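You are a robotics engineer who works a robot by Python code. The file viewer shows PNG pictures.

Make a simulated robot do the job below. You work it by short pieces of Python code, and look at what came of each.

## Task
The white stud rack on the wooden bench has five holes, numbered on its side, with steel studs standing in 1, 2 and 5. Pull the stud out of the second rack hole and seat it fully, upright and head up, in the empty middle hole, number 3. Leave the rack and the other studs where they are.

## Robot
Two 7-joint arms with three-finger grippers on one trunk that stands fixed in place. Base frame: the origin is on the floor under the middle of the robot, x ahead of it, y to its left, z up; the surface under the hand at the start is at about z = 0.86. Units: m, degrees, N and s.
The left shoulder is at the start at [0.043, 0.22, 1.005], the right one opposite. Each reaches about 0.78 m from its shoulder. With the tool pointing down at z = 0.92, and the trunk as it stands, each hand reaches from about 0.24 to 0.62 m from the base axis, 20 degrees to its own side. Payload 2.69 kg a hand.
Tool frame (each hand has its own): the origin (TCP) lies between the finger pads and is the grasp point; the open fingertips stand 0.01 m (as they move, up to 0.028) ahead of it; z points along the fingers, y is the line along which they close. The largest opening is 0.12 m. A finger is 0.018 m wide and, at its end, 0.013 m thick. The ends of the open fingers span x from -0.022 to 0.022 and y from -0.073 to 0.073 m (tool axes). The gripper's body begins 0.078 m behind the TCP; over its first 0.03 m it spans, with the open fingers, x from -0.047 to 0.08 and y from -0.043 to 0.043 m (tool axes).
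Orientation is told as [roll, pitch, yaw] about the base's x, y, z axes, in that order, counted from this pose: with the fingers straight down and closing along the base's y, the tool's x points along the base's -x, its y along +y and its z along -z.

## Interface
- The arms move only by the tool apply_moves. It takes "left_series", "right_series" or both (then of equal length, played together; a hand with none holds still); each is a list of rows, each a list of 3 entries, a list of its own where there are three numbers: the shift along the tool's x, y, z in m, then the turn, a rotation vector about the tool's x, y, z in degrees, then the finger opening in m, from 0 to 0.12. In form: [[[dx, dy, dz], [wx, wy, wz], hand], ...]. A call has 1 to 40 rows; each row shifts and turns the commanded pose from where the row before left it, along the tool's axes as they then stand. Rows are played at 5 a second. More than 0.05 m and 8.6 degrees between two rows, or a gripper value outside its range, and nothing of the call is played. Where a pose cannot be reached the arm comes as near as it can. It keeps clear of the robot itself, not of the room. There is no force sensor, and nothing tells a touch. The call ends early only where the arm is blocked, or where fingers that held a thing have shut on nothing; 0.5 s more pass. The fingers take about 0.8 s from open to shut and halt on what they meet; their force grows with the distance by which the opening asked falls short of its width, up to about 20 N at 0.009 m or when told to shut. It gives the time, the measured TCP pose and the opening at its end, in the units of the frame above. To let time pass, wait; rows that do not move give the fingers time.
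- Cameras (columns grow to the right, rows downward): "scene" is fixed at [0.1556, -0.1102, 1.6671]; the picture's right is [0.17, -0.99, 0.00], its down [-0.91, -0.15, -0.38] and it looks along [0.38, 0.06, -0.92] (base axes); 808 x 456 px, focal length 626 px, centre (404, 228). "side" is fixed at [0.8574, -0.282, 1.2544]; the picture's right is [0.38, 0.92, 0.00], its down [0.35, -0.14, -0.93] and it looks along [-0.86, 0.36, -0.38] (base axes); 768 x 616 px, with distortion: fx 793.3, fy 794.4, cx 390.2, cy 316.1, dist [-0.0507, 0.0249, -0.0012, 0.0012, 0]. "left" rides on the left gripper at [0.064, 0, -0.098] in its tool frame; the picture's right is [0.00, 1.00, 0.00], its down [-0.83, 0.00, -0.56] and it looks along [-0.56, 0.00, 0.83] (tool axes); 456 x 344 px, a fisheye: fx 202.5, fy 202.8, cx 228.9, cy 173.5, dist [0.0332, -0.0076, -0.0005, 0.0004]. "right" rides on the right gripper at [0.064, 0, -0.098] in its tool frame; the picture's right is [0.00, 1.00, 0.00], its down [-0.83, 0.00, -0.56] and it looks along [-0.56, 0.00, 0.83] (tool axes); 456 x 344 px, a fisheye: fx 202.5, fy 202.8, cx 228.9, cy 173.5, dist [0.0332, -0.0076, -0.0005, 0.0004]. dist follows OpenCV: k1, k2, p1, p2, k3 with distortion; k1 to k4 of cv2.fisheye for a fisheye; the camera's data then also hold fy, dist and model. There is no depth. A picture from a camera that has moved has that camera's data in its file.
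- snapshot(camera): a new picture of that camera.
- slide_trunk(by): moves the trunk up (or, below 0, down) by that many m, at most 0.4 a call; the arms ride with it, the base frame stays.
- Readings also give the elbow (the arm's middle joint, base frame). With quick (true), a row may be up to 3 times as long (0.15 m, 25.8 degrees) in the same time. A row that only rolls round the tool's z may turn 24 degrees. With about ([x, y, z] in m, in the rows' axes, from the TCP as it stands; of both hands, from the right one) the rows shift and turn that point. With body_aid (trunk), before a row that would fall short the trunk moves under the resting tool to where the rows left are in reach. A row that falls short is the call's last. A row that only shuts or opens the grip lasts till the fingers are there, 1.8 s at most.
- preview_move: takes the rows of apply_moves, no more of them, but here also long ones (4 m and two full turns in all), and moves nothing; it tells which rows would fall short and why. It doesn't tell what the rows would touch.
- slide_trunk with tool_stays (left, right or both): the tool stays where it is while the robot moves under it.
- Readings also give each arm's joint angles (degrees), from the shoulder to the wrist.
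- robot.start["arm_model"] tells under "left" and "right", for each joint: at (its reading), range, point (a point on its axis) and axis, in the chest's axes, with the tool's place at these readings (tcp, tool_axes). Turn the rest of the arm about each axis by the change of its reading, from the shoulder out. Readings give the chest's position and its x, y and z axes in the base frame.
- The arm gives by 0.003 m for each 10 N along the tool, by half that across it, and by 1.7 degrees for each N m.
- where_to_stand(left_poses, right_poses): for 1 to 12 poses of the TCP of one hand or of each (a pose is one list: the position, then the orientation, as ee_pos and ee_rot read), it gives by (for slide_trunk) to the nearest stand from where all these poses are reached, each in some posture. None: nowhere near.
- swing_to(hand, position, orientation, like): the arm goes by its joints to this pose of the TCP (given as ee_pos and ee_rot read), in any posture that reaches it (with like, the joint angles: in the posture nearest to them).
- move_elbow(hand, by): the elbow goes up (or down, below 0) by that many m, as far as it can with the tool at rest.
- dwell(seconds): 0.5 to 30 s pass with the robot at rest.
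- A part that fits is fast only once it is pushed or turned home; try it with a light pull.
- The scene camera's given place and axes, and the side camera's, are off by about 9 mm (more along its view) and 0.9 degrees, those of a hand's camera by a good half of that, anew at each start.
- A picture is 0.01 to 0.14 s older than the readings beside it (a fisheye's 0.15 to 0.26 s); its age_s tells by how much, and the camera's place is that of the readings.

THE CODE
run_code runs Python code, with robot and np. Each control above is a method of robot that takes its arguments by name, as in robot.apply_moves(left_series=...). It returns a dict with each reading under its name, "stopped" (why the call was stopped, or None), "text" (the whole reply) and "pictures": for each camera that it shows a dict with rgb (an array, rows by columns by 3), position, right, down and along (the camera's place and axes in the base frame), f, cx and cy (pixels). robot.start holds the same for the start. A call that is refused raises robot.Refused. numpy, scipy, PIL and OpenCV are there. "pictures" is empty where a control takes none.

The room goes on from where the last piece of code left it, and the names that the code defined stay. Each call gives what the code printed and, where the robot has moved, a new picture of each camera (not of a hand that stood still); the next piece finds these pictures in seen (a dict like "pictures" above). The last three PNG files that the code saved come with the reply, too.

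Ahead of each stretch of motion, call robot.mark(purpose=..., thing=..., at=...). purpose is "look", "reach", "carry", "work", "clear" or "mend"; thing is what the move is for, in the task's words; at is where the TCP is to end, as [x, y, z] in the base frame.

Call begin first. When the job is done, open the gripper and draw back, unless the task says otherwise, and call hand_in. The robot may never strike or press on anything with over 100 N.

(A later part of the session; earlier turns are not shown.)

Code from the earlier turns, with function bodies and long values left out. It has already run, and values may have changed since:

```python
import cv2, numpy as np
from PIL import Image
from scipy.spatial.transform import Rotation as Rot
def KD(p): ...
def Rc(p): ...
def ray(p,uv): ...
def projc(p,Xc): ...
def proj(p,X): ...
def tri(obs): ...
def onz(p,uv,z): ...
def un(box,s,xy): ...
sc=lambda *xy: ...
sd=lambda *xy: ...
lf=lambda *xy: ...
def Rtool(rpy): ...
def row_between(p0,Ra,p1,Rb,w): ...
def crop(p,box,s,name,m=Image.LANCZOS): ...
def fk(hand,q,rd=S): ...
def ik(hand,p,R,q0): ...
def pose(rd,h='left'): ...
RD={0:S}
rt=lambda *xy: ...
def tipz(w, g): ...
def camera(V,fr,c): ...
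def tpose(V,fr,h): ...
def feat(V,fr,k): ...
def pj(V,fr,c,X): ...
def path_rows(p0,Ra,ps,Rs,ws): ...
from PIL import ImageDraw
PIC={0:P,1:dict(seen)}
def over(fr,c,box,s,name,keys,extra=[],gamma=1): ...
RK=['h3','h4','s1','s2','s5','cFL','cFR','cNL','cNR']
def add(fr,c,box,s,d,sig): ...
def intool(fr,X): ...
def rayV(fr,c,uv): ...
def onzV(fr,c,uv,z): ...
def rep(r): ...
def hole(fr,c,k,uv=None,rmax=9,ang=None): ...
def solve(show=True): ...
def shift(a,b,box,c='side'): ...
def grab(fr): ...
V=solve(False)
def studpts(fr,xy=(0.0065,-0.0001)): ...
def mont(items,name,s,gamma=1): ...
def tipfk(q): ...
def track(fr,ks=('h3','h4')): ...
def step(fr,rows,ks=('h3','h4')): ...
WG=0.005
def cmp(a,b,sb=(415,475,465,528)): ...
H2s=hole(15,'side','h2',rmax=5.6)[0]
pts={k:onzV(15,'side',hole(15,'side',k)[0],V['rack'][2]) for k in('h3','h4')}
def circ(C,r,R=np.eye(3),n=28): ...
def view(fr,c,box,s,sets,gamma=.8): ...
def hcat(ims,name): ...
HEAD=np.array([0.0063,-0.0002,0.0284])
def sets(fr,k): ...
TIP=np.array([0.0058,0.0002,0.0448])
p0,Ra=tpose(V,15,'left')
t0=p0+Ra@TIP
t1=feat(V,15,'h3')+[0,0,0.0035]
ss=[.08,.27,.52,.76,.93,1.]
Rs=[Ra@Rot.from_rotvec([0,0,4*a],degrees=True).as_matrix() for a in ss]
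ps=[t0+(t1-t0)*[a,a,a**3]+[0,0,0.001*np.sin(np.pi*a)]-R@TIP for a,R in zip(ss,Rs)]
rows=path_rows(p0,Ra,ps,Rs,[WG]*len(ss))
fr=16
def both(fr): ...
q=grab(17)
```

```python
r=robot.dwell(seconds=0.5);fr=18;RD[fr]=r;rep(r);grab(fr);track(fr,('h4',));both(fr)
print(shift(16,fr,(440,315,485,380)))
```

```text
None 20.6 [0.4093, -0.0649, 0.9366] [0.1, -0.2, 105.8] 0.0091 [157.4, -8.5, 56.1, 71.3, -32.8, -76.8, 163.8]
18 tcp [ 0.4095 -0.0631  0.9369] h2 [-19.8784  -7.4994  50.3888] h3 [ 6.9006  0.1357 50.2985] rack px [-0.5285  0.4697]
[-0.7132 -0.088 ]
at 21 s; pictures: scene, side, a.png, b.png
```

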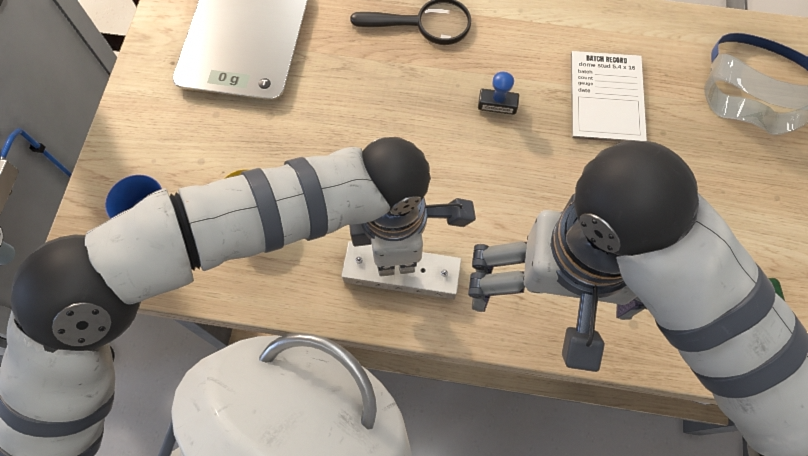

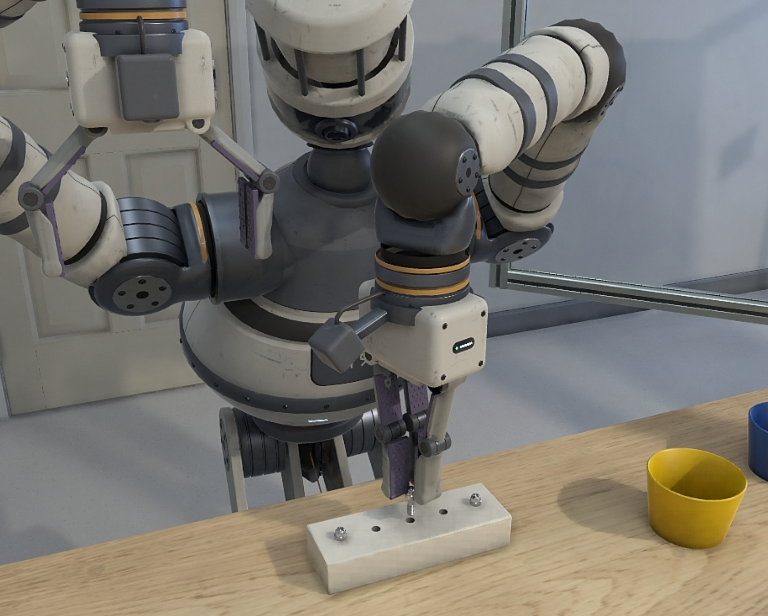

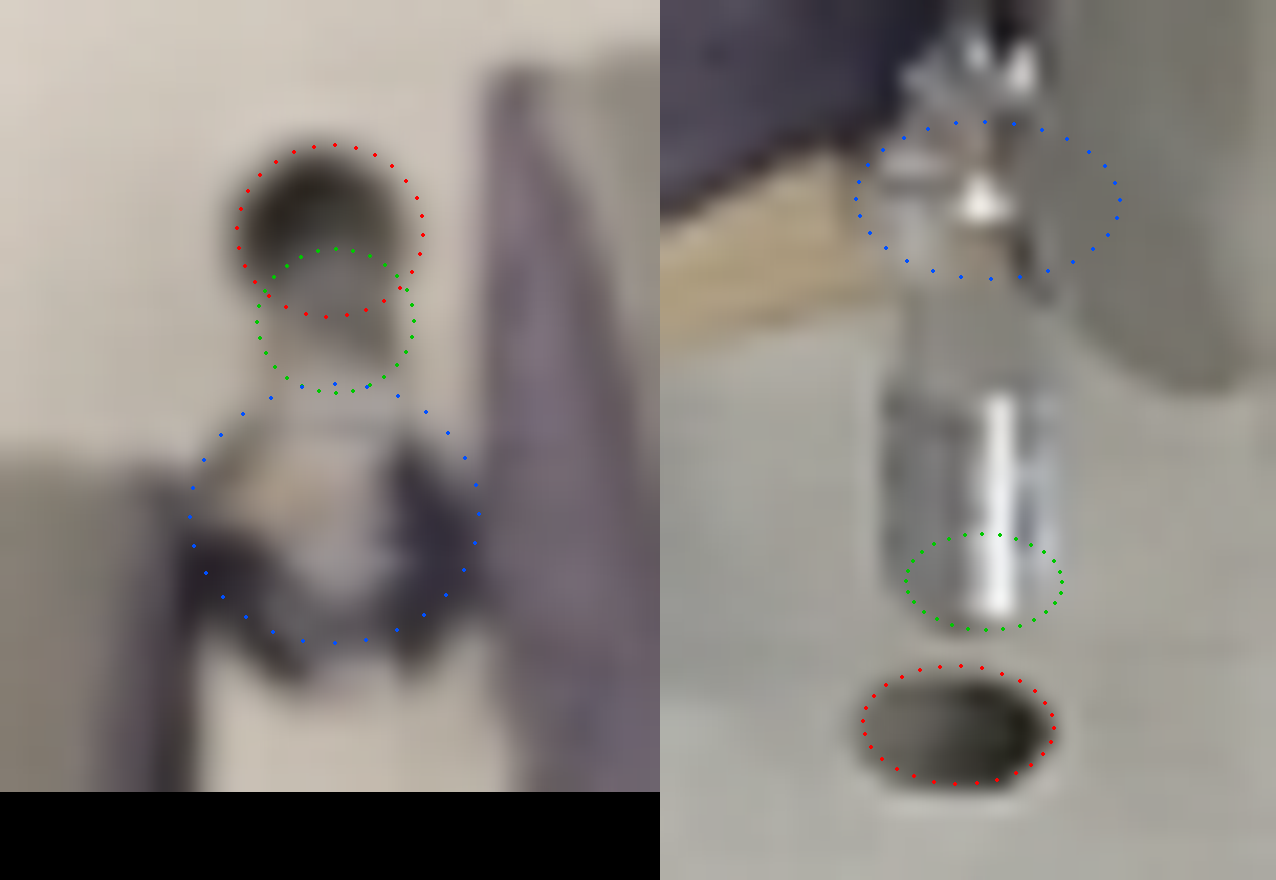

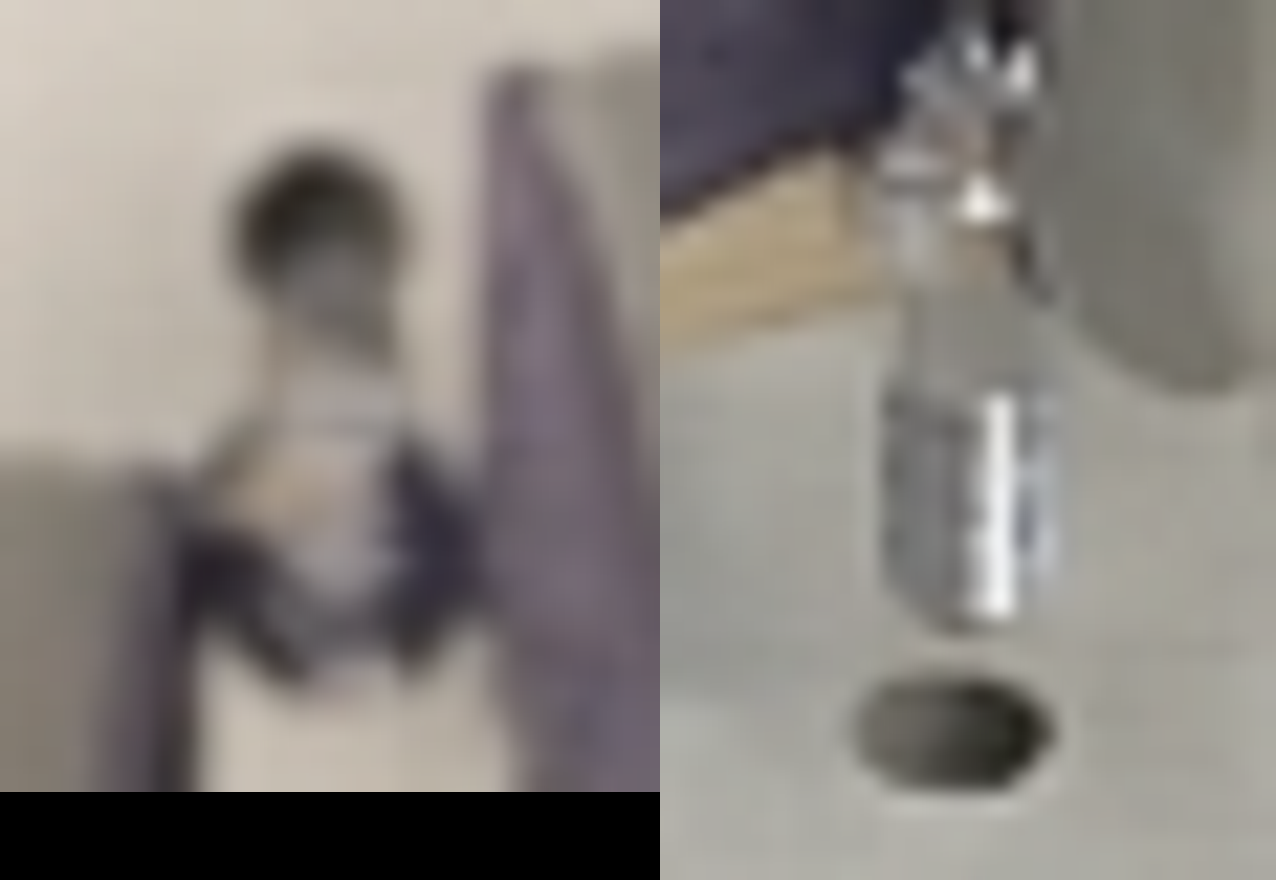

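```python
Z=[[0,0,0],[0,0,0],WG]
fr=19
step(fr,[[[0.0008,-0.0002,0.0018],[0,0,0],WG],[[0.0003,-0.0001,0.0015],[0,0,0],WG],Z,Z],ks=('h4',));both(fr)
```

```text
None 21.5 [0.4089, -0.0647, 0.9339] [0.0, -0.2, 105.8] 0.0091 [157.1, -8.8, 55.9, 71.2, -32.8, -76.5, 163.9]
19 tcp [ 0.4092 -0.0646  0.9339] h2 [-21.2756  -8.0175  47.3358] h3 [ 5.5034 -0.3822 47.2415] rack px [-0.543   0.4889]
at 22 s; pictures: scene, side, a.png, b.png
```

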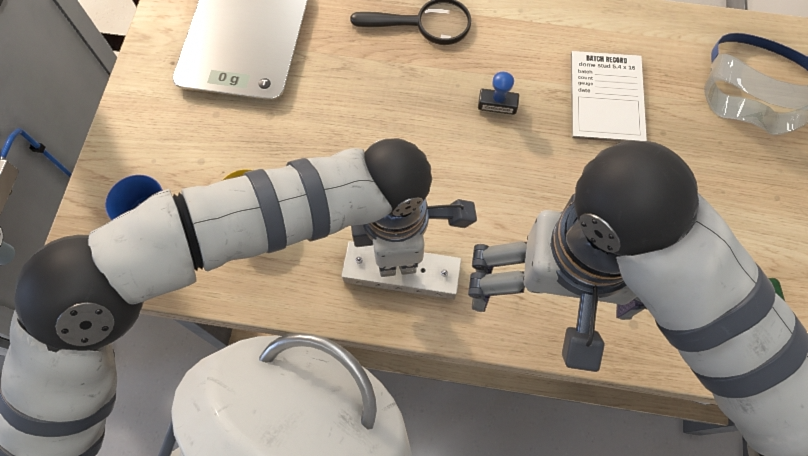

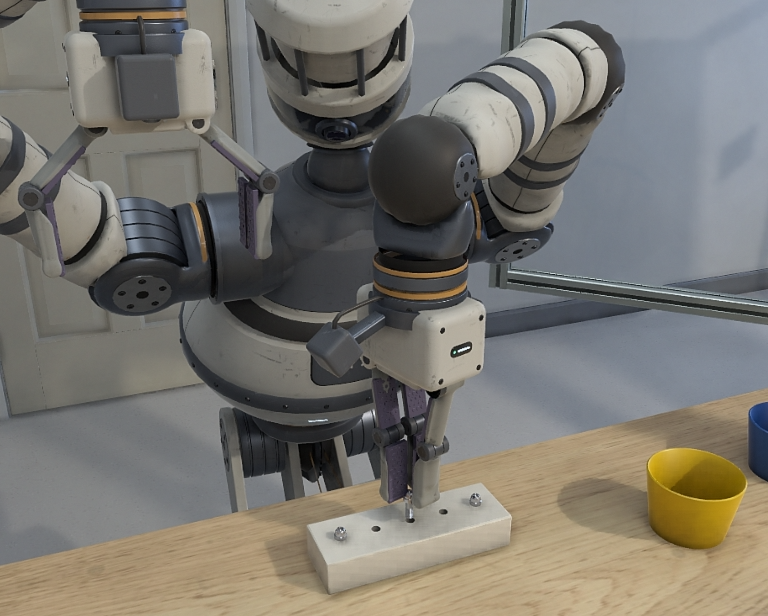

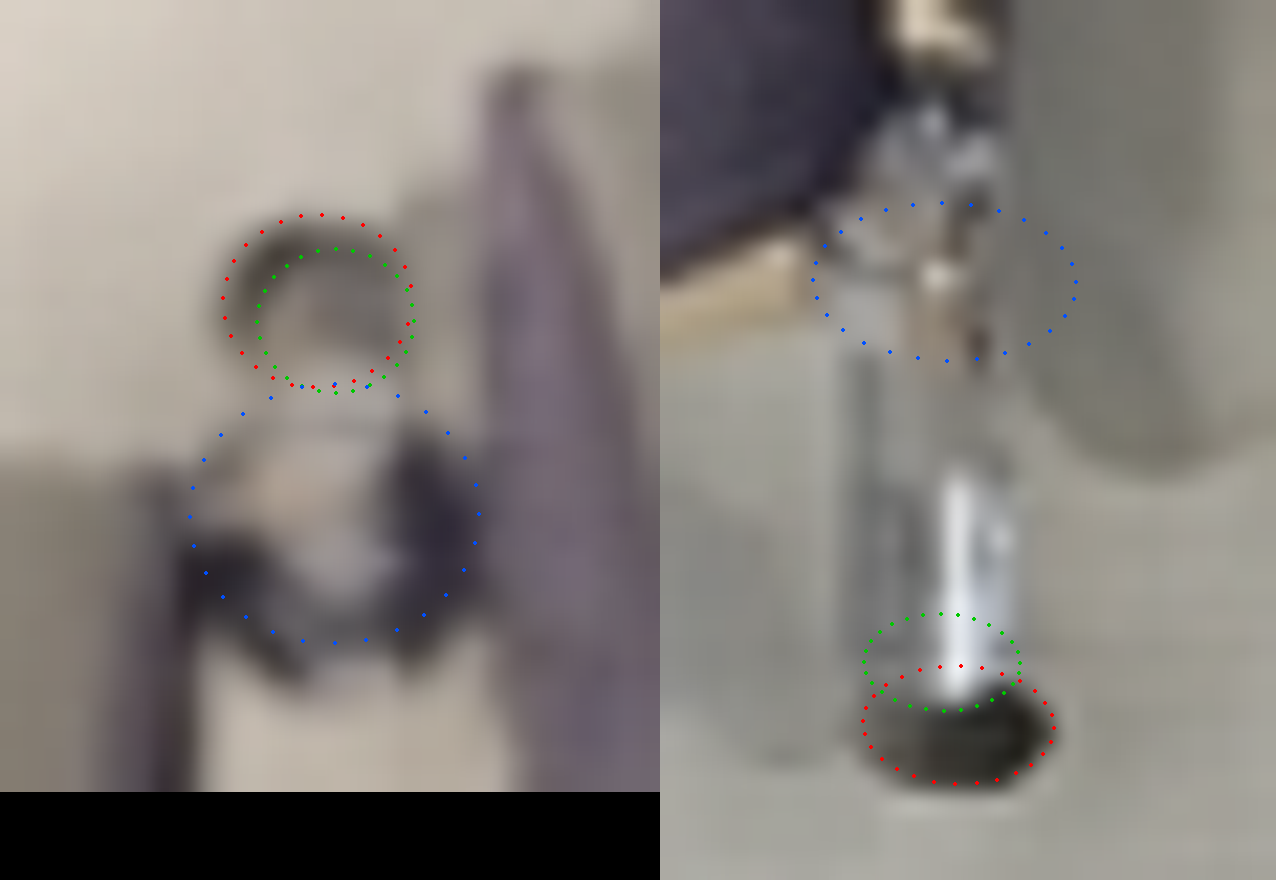

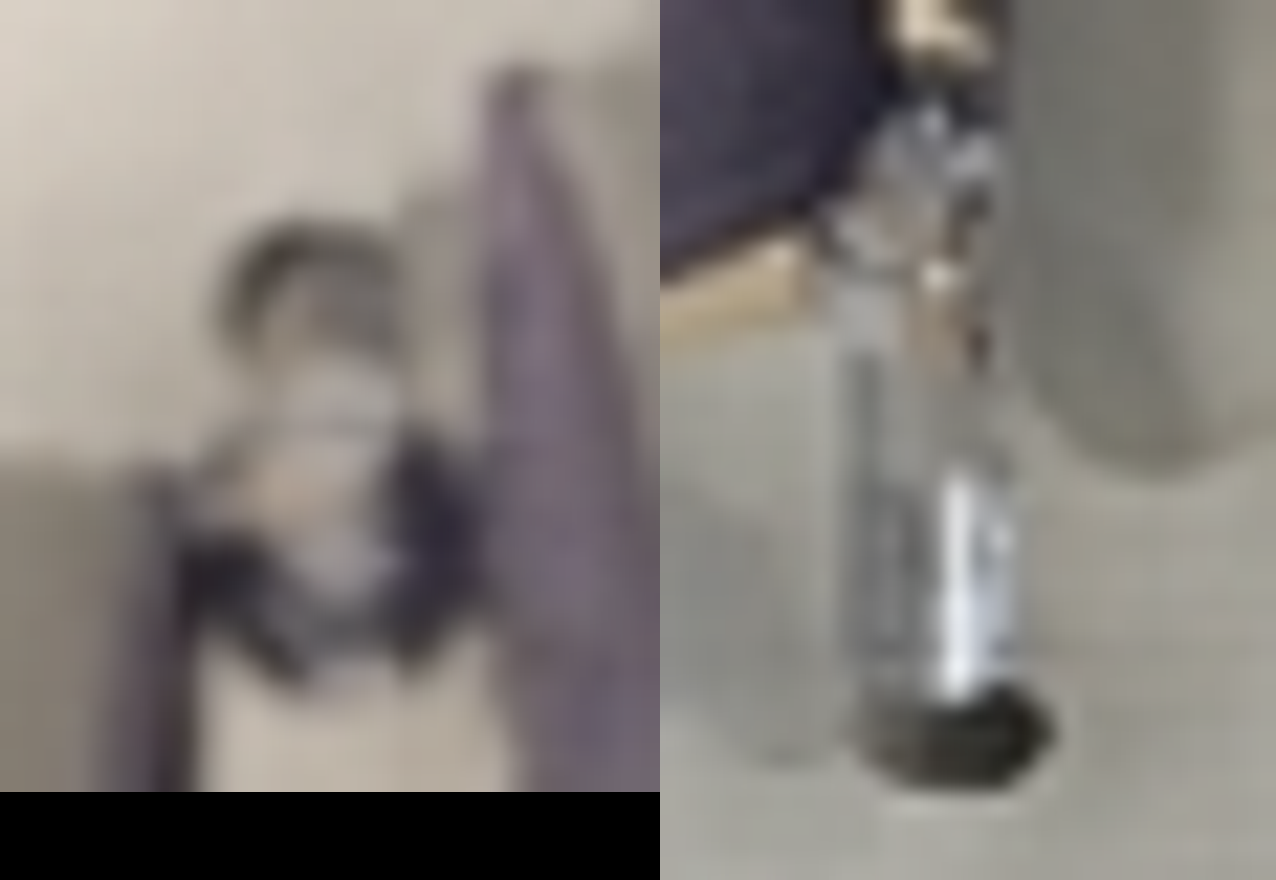

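```python
fr=20
step(fr,[[[-0.0003,-0.0008,0.001],[0,0,0],WG],Z,Z],ks=('h4',));both(fr)
```

```text
None 22.2 [0.4114, -0.0641, 0.9306] [0.0, -0.2, 105.8] 0.0091 [156.9, -8.9, 55.8, 71.2, -32.9, -76.3, 163.8]
20 tcp [ 0.4101 -0.0643  0.9307] h2 [-21.243   -7.1164  44.1976] h3 [ 5.5379  0.5122 44.1057] rack px [-0.5633  0.4904]
at 22 s; pictures: scene, side, a.png, b.png
```

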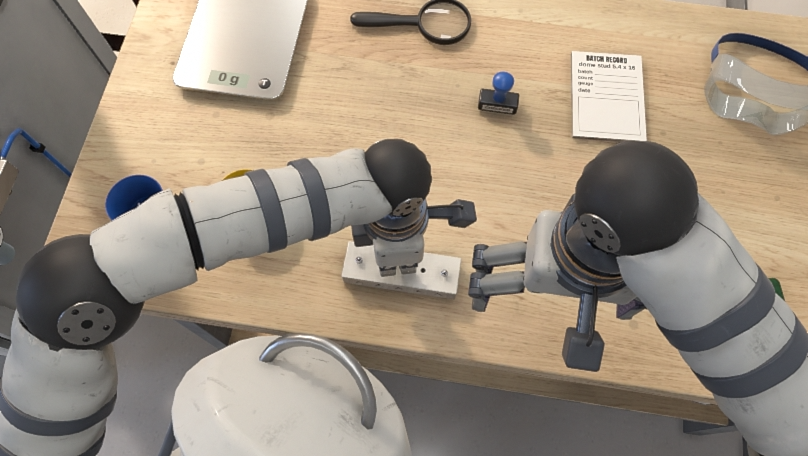

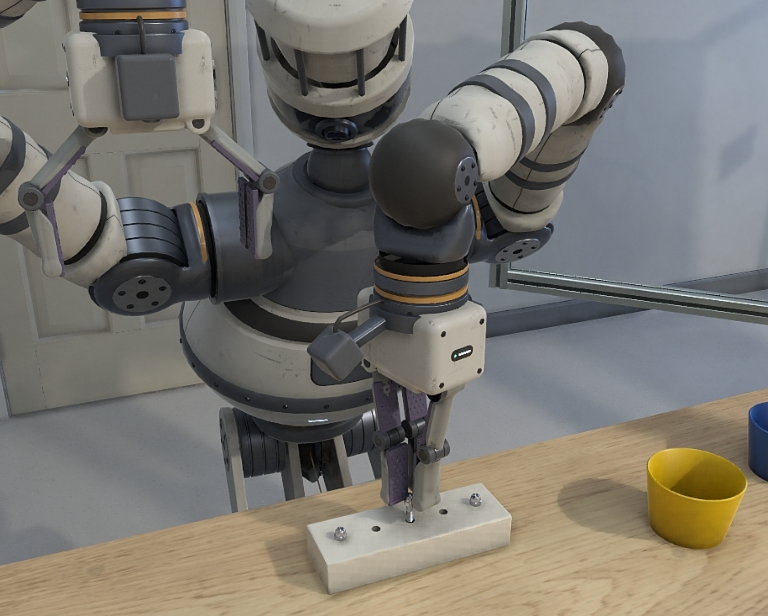

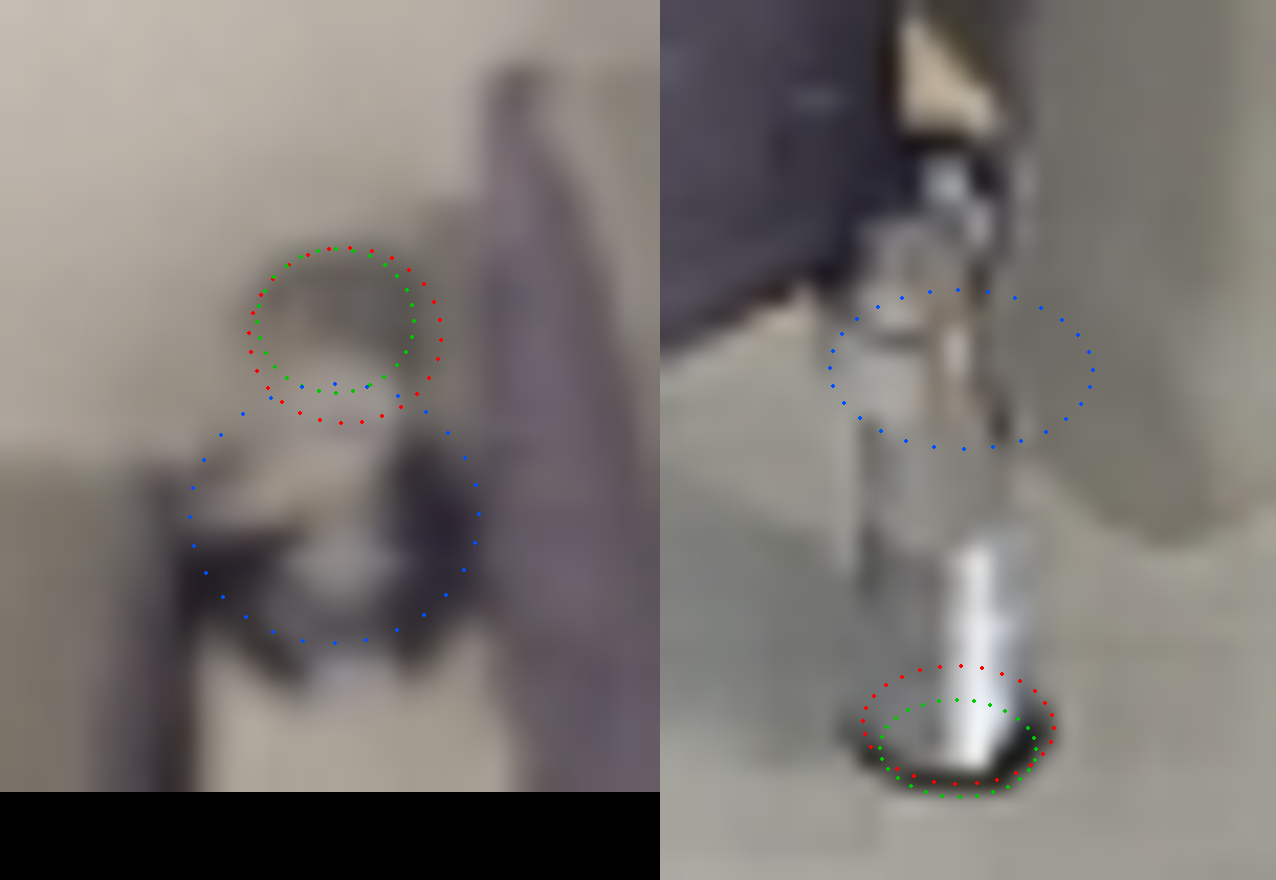

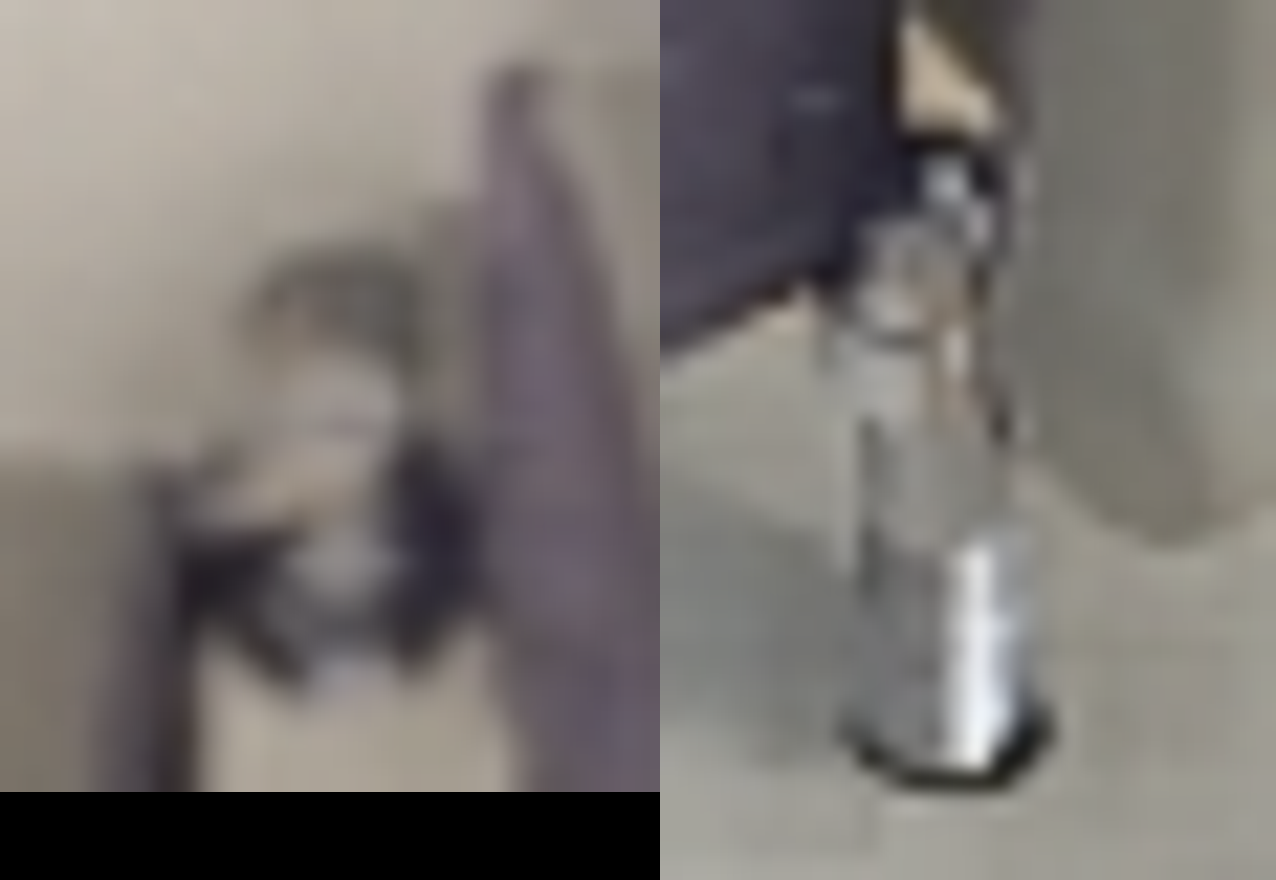

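```python
fr=21
step(fr,[[[-0.0001,0,0.0012],[0,0,0],WG],[[-0.0001,0,0.0015],[0,0,0],WG],[[0,0,0.0015],[0,0,0],WG],Z],ks=('h4',));both(fr)
```

```text
None 23.1 [0.4105, -0.0635, 0.9278] [0.0, -0.2, 105.8] 0.0091 [156.8, -8.7, 55.4, 71.9, -33.0, -75.5, 163.9]
21 tcp [ 0.4097 -0.0641  0.9278] h2 [-21.009   -7.4306  41.2196] h3 [ 5.7713  0.2001 41.1292] rack px [-0.4792  0.6702]
at 23 s; pictures: scene, left, side, a.png, b.png
```

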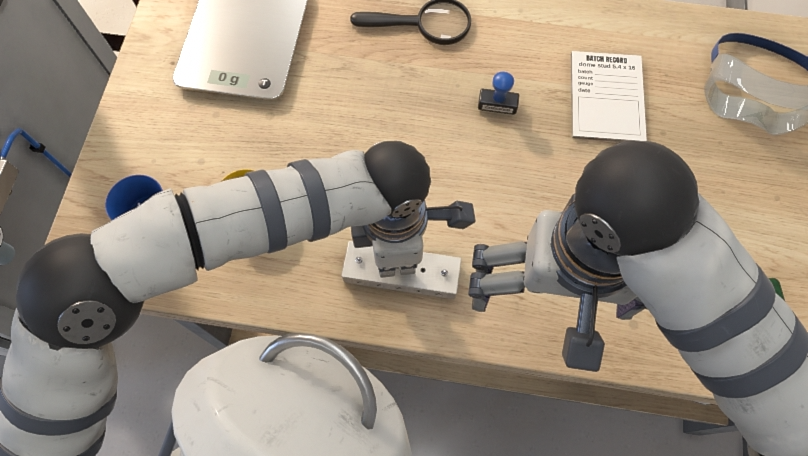

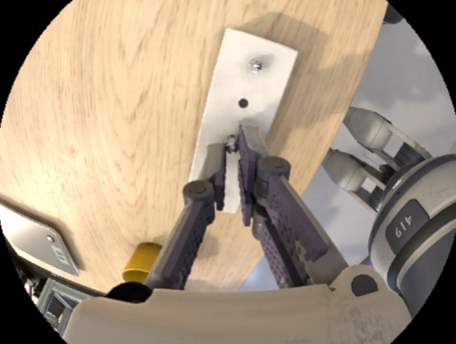

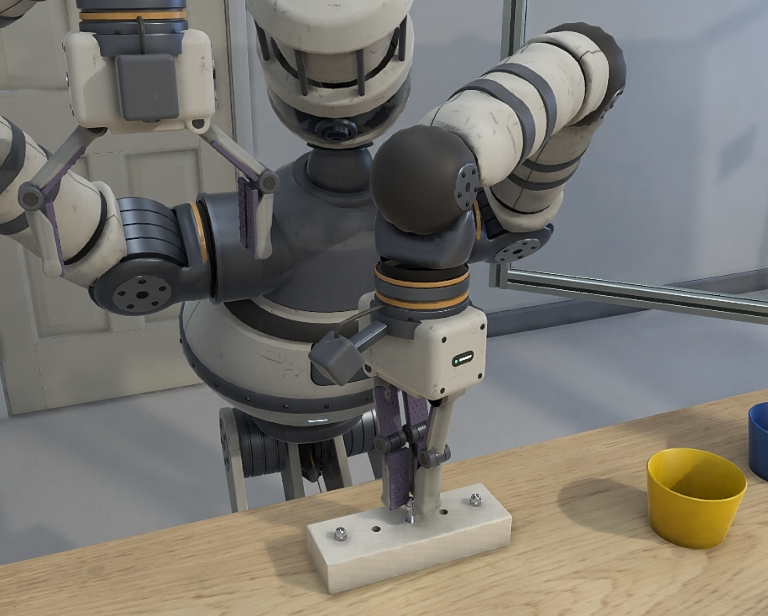

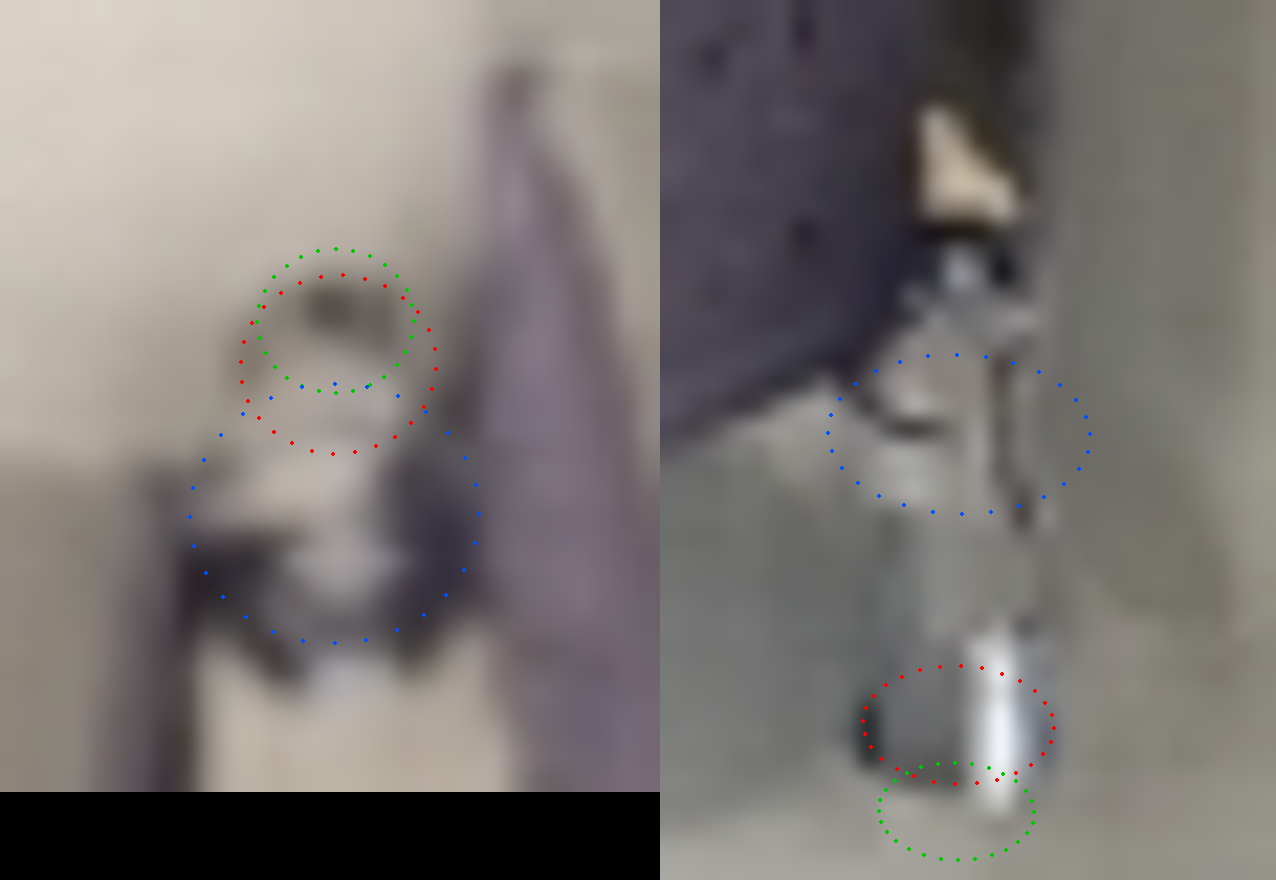

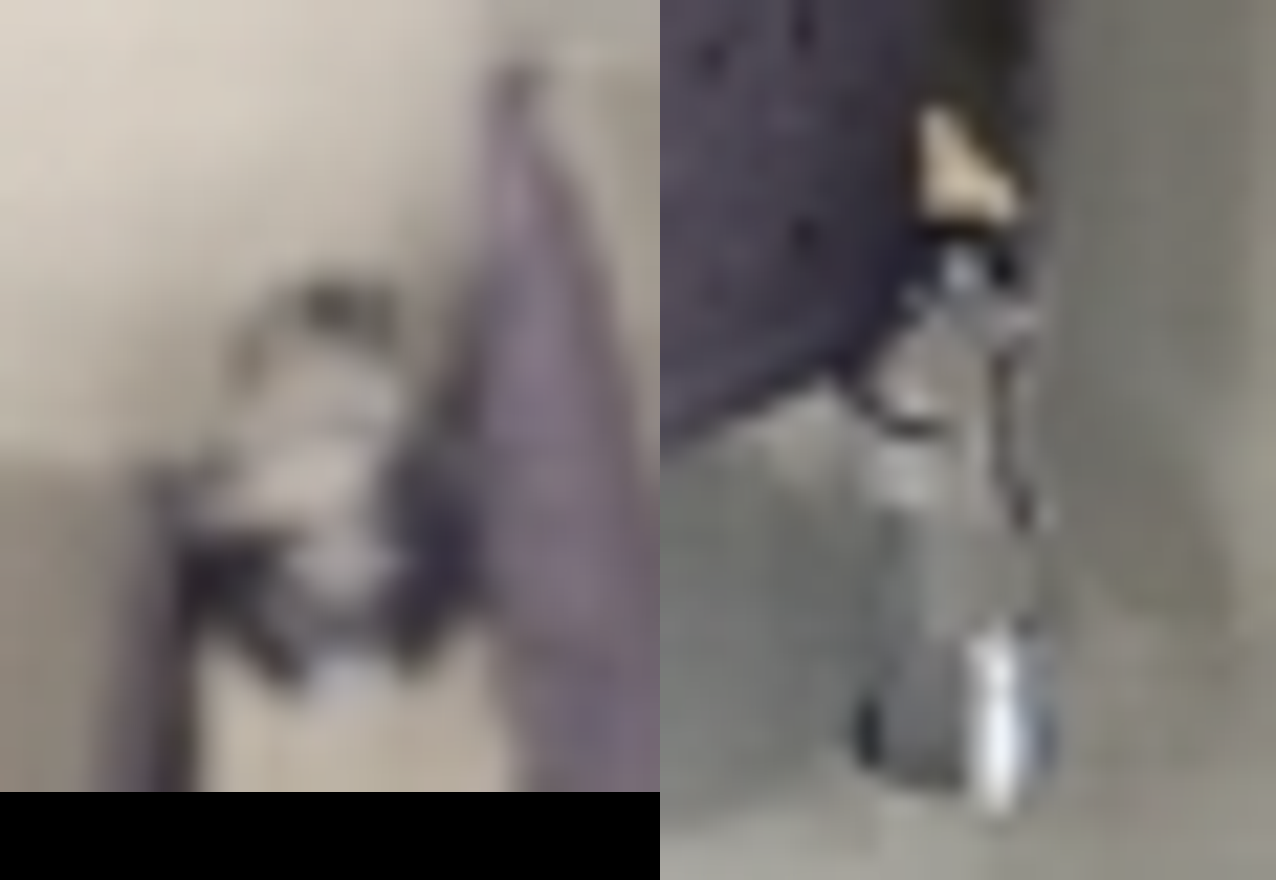

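```python
fr=22
step(fr,[[[0.0001,0.0001,0.002],[0,0,0],WG],[[0.0001,0,0.0025],[0,0,0],WG],[[0,0,0.002],[0,0,0],WG]],ks=('h4',))
e=intool(fr,feat(V,fr,'h3'))[:2]-[0.0059,0.0003];rem=RD[fr]['left_ee_pos'][2]-0.9152;print(e,rem)
if RD[fr]['left_gripper_width']>0.0087 and np.abs(e).max()<0.0013 and rem<0.009:
    e=.6*e;d=float(rem+0.0012);fr=23
    step(fr,[[[float(e[0]),float(e[1]),d*.35],[0,0,0],WG],[[0,0,d*.3],[0,0,0],WG],[[0,0,d*.2],[0,0,0],WG],[[0,0,d*.15],[0,0,0],WG]],ks=('h4',))
both(fr)
```

```text
None 24.0 [0.411, -0.0637, 0.9215] [0.0, -0.2, 105.8] 0.0091 [156.5, -8.8, 55.0, 72.7, -33.2, -74.4, 164.1]
22 tcp [ 0.4092 -0.0633  0.9219] h2 [-20.0497  -7.7249  35.3113] h3 [ 6.7319 -0.0986 35.2175] rack px [-0.4646  0.6962]
[ 0.0008 -0.0004] 0.006299999999999972
None 25.1 [0.4118, -0.0642, 0.9159] [0.0, -0.1, 105.8] 0.0091 [156.0, -9.1, 54.6, 73.0, -33.3, -73.5, 164.2]
23 tcp [ 0.4099 -0.0643  0.9162] h2 [-21.3034  -7.286   29.5897] h3 [ 5.4783  0.3402 29.5444] rack px [-0.4306  1.1206]
at 25 s; pictures: scene, left, side, a.png, b.png
```

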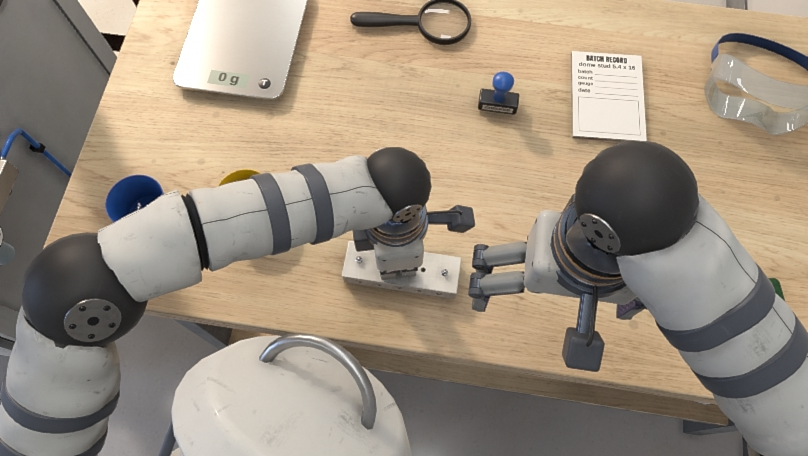

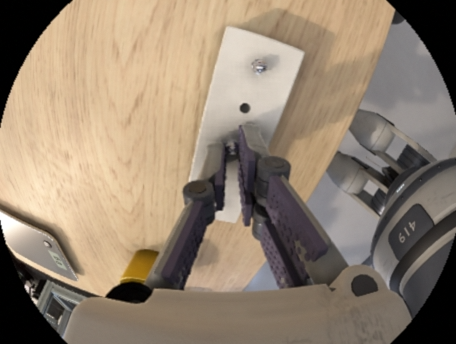

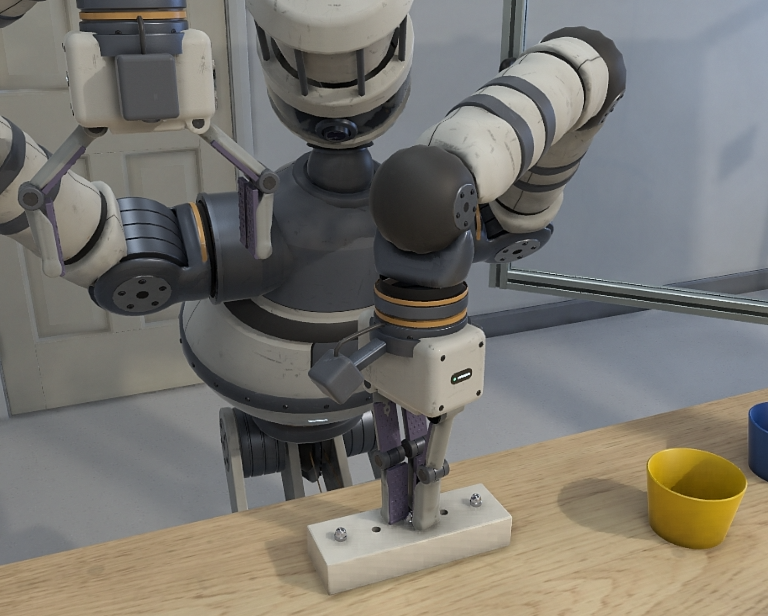

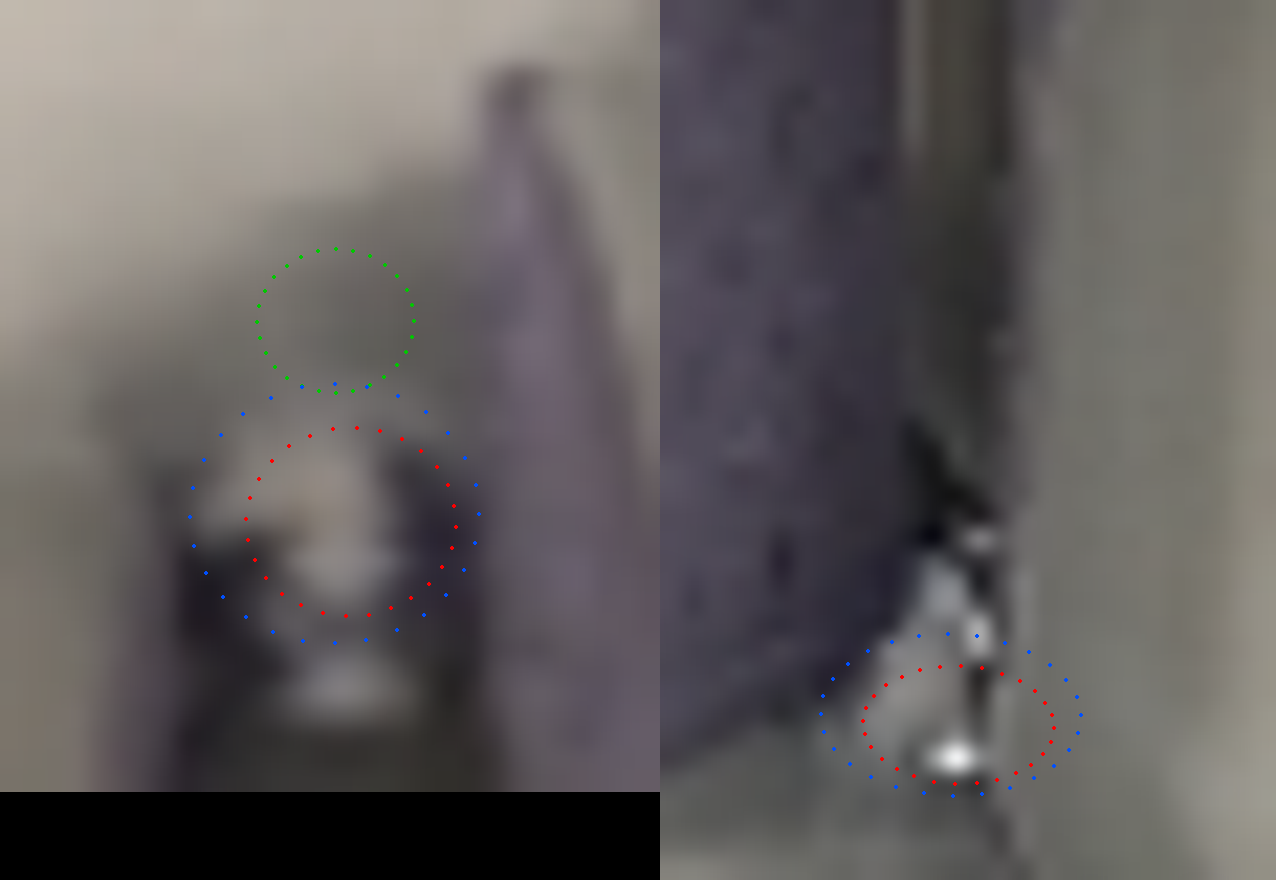

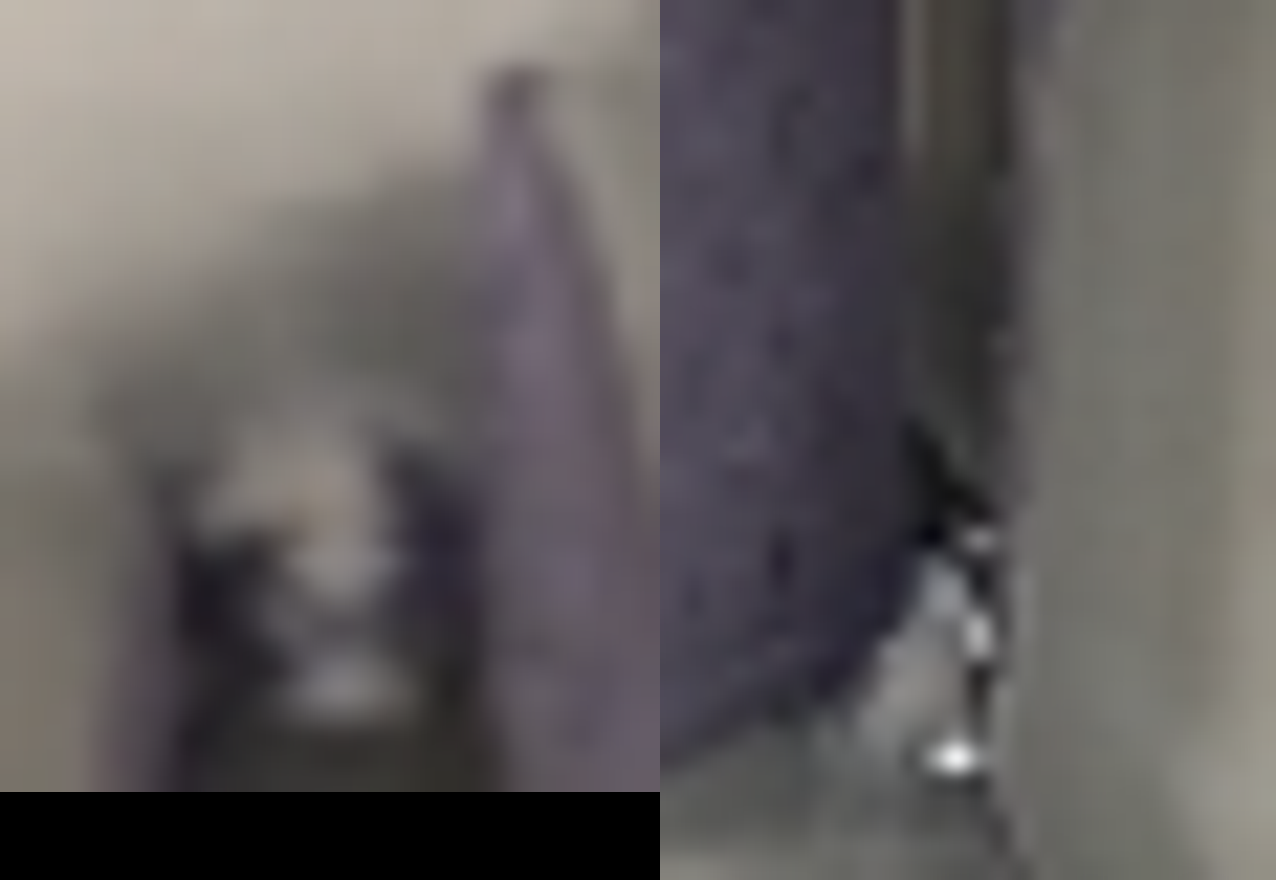

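```python
robot.mark(purpose='work',thing='seat the stud fully in hole 3',at=[0.411,-0.064,0.9152])
fr=24
step(fr,[[[-0.0002,0.0002,0.001],[0,0,0],WG],[[0,0,0.0007],[0,0,0],WG]],ks=('h4',))
mont([(9,'side',(415,485,475,535)),(fr,'side',(381,494,441,544))],'a.png',13,.7)
```

```text
None 25.5 [0.4118, -0.0642, 0.9159] [0.1, 0.0, 105.9] 0.0091 [156.0, -9.1, 54.5, 73.1, -33.3, -73.3, 164.2]
24 tcp [ 0.4101 -0.0645  0.9161] h2 [-21.5657  -7.2689  29.4739] h3 [ 5.2025  0.4048 29.4892] rack px [-0.4423  1.1997]
at 26 s; pictures: scene, side, a.png
```

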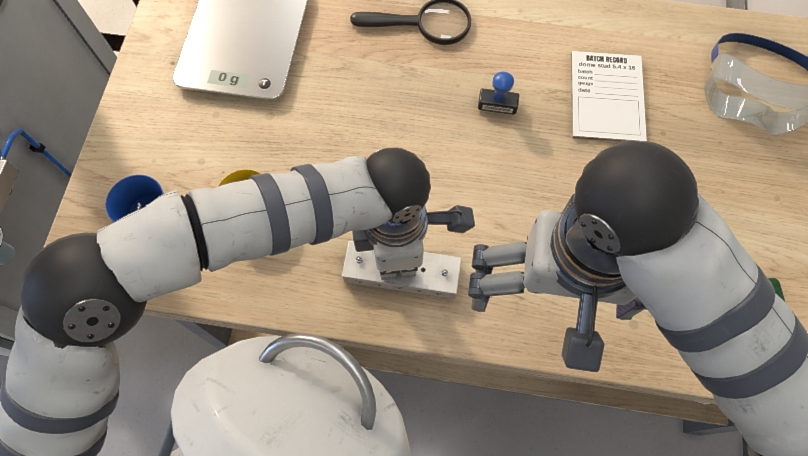

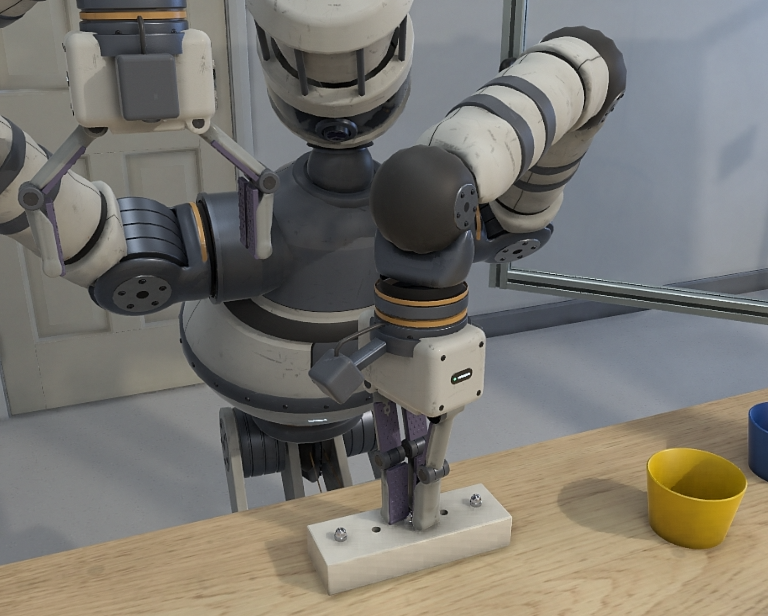

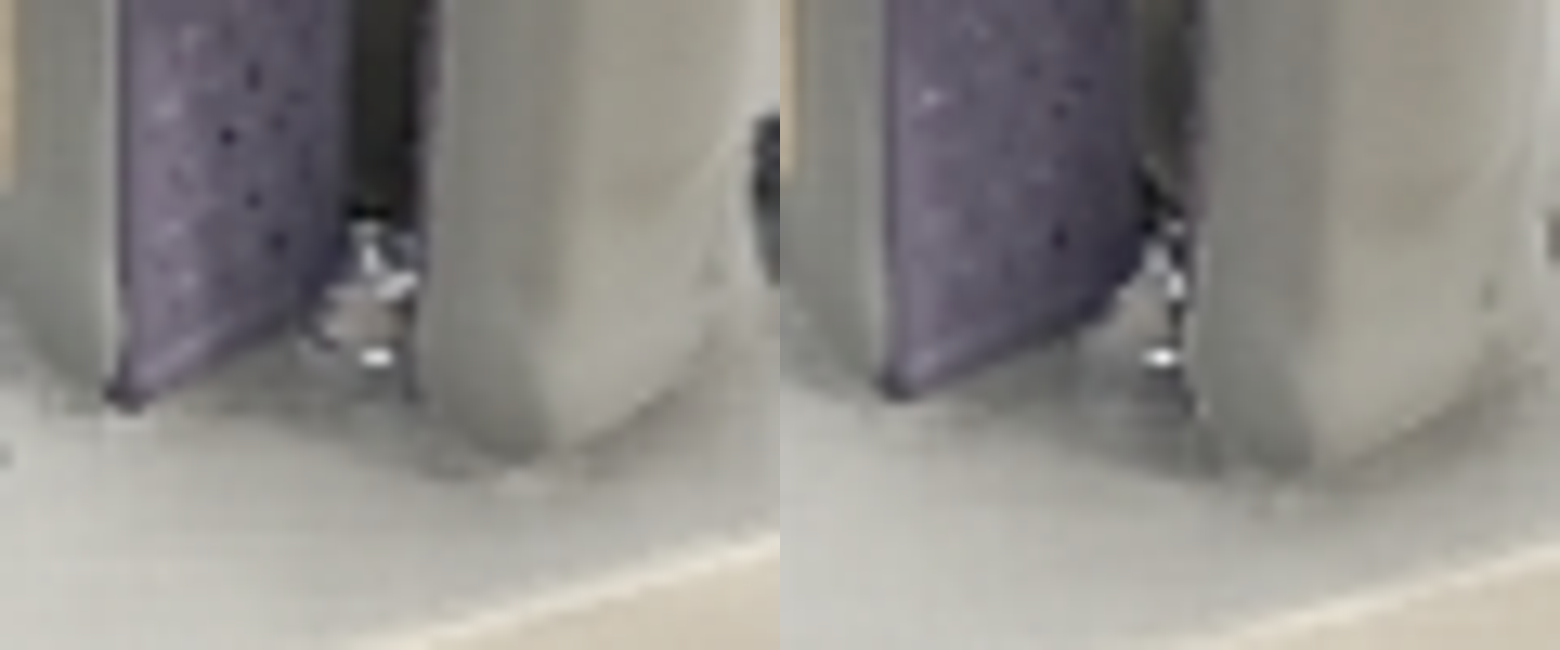

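```python
p0,Ra=pose(RD[24]);end=p0+[-0.005,0.045,0.10]
robot.mark(purpose='clear',thing='stud seated in hole 3',at=list(map(float,end)))
r=robot.apply_moves(left_series=[[[0,0,-0.0018],[0,0,0],WG],[[0,0,0],[0,0,0],0.018]]);rep(r)
if r['left_gripper_width']>0.014:
    zz=[.004,.012,.024,.040,.058,.075,.088,.096,.10];hh=[0,0,0,.08,.28,.54,.78,.93,1];ws=[.02,.025,.035,.05,.065,.08,.08,.08,.08]
    ps=[p0+[-0.005*h,0.045*h,z] for z,h in zip(zz,hh)]
    rows=path_rows(p0,Ra,ps,[Ra]*len(ps),ws)
    pv=robot.preview_move(left_series=rows)['text'];print(pv)
    if 'every row' in pv:
        r=robot.apply_moves(left_series=rows);rep(r)
fr=25;RD[fr]=r;grab(fr)
crop(PIC[fr]['side'],(295,470,525,600),6,'a.png')
mont([(fr,'side',(329,521,353,547)),(fr,'side',(398,504,422,530)),(fr,'side',(464,487,488,513))],'b.png',20)
mont([(0,'scene',(335,230,470,305)),(fr,'scene',(335,230,470,305))],'c.png',6)
```

```text
None 26.6 [0.4102, -0.0647, 0.9149] [0.1, 0.0, 105.9] 0.0178 [156.3, -9.0, 54.6, 73.2, -33.2, -73.4, 164.3]
every row is in reach
None 28.8 [0.4035, -0.0202, 1.0134] [-0.2, 0.2, 105.8] 0.0801 [164.9, -1.5, 57.3, 70.8, -30.2, -86.1, 159.4]
at 29 s; pictures: scene, left, side, a.png, b.png, c.png
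```

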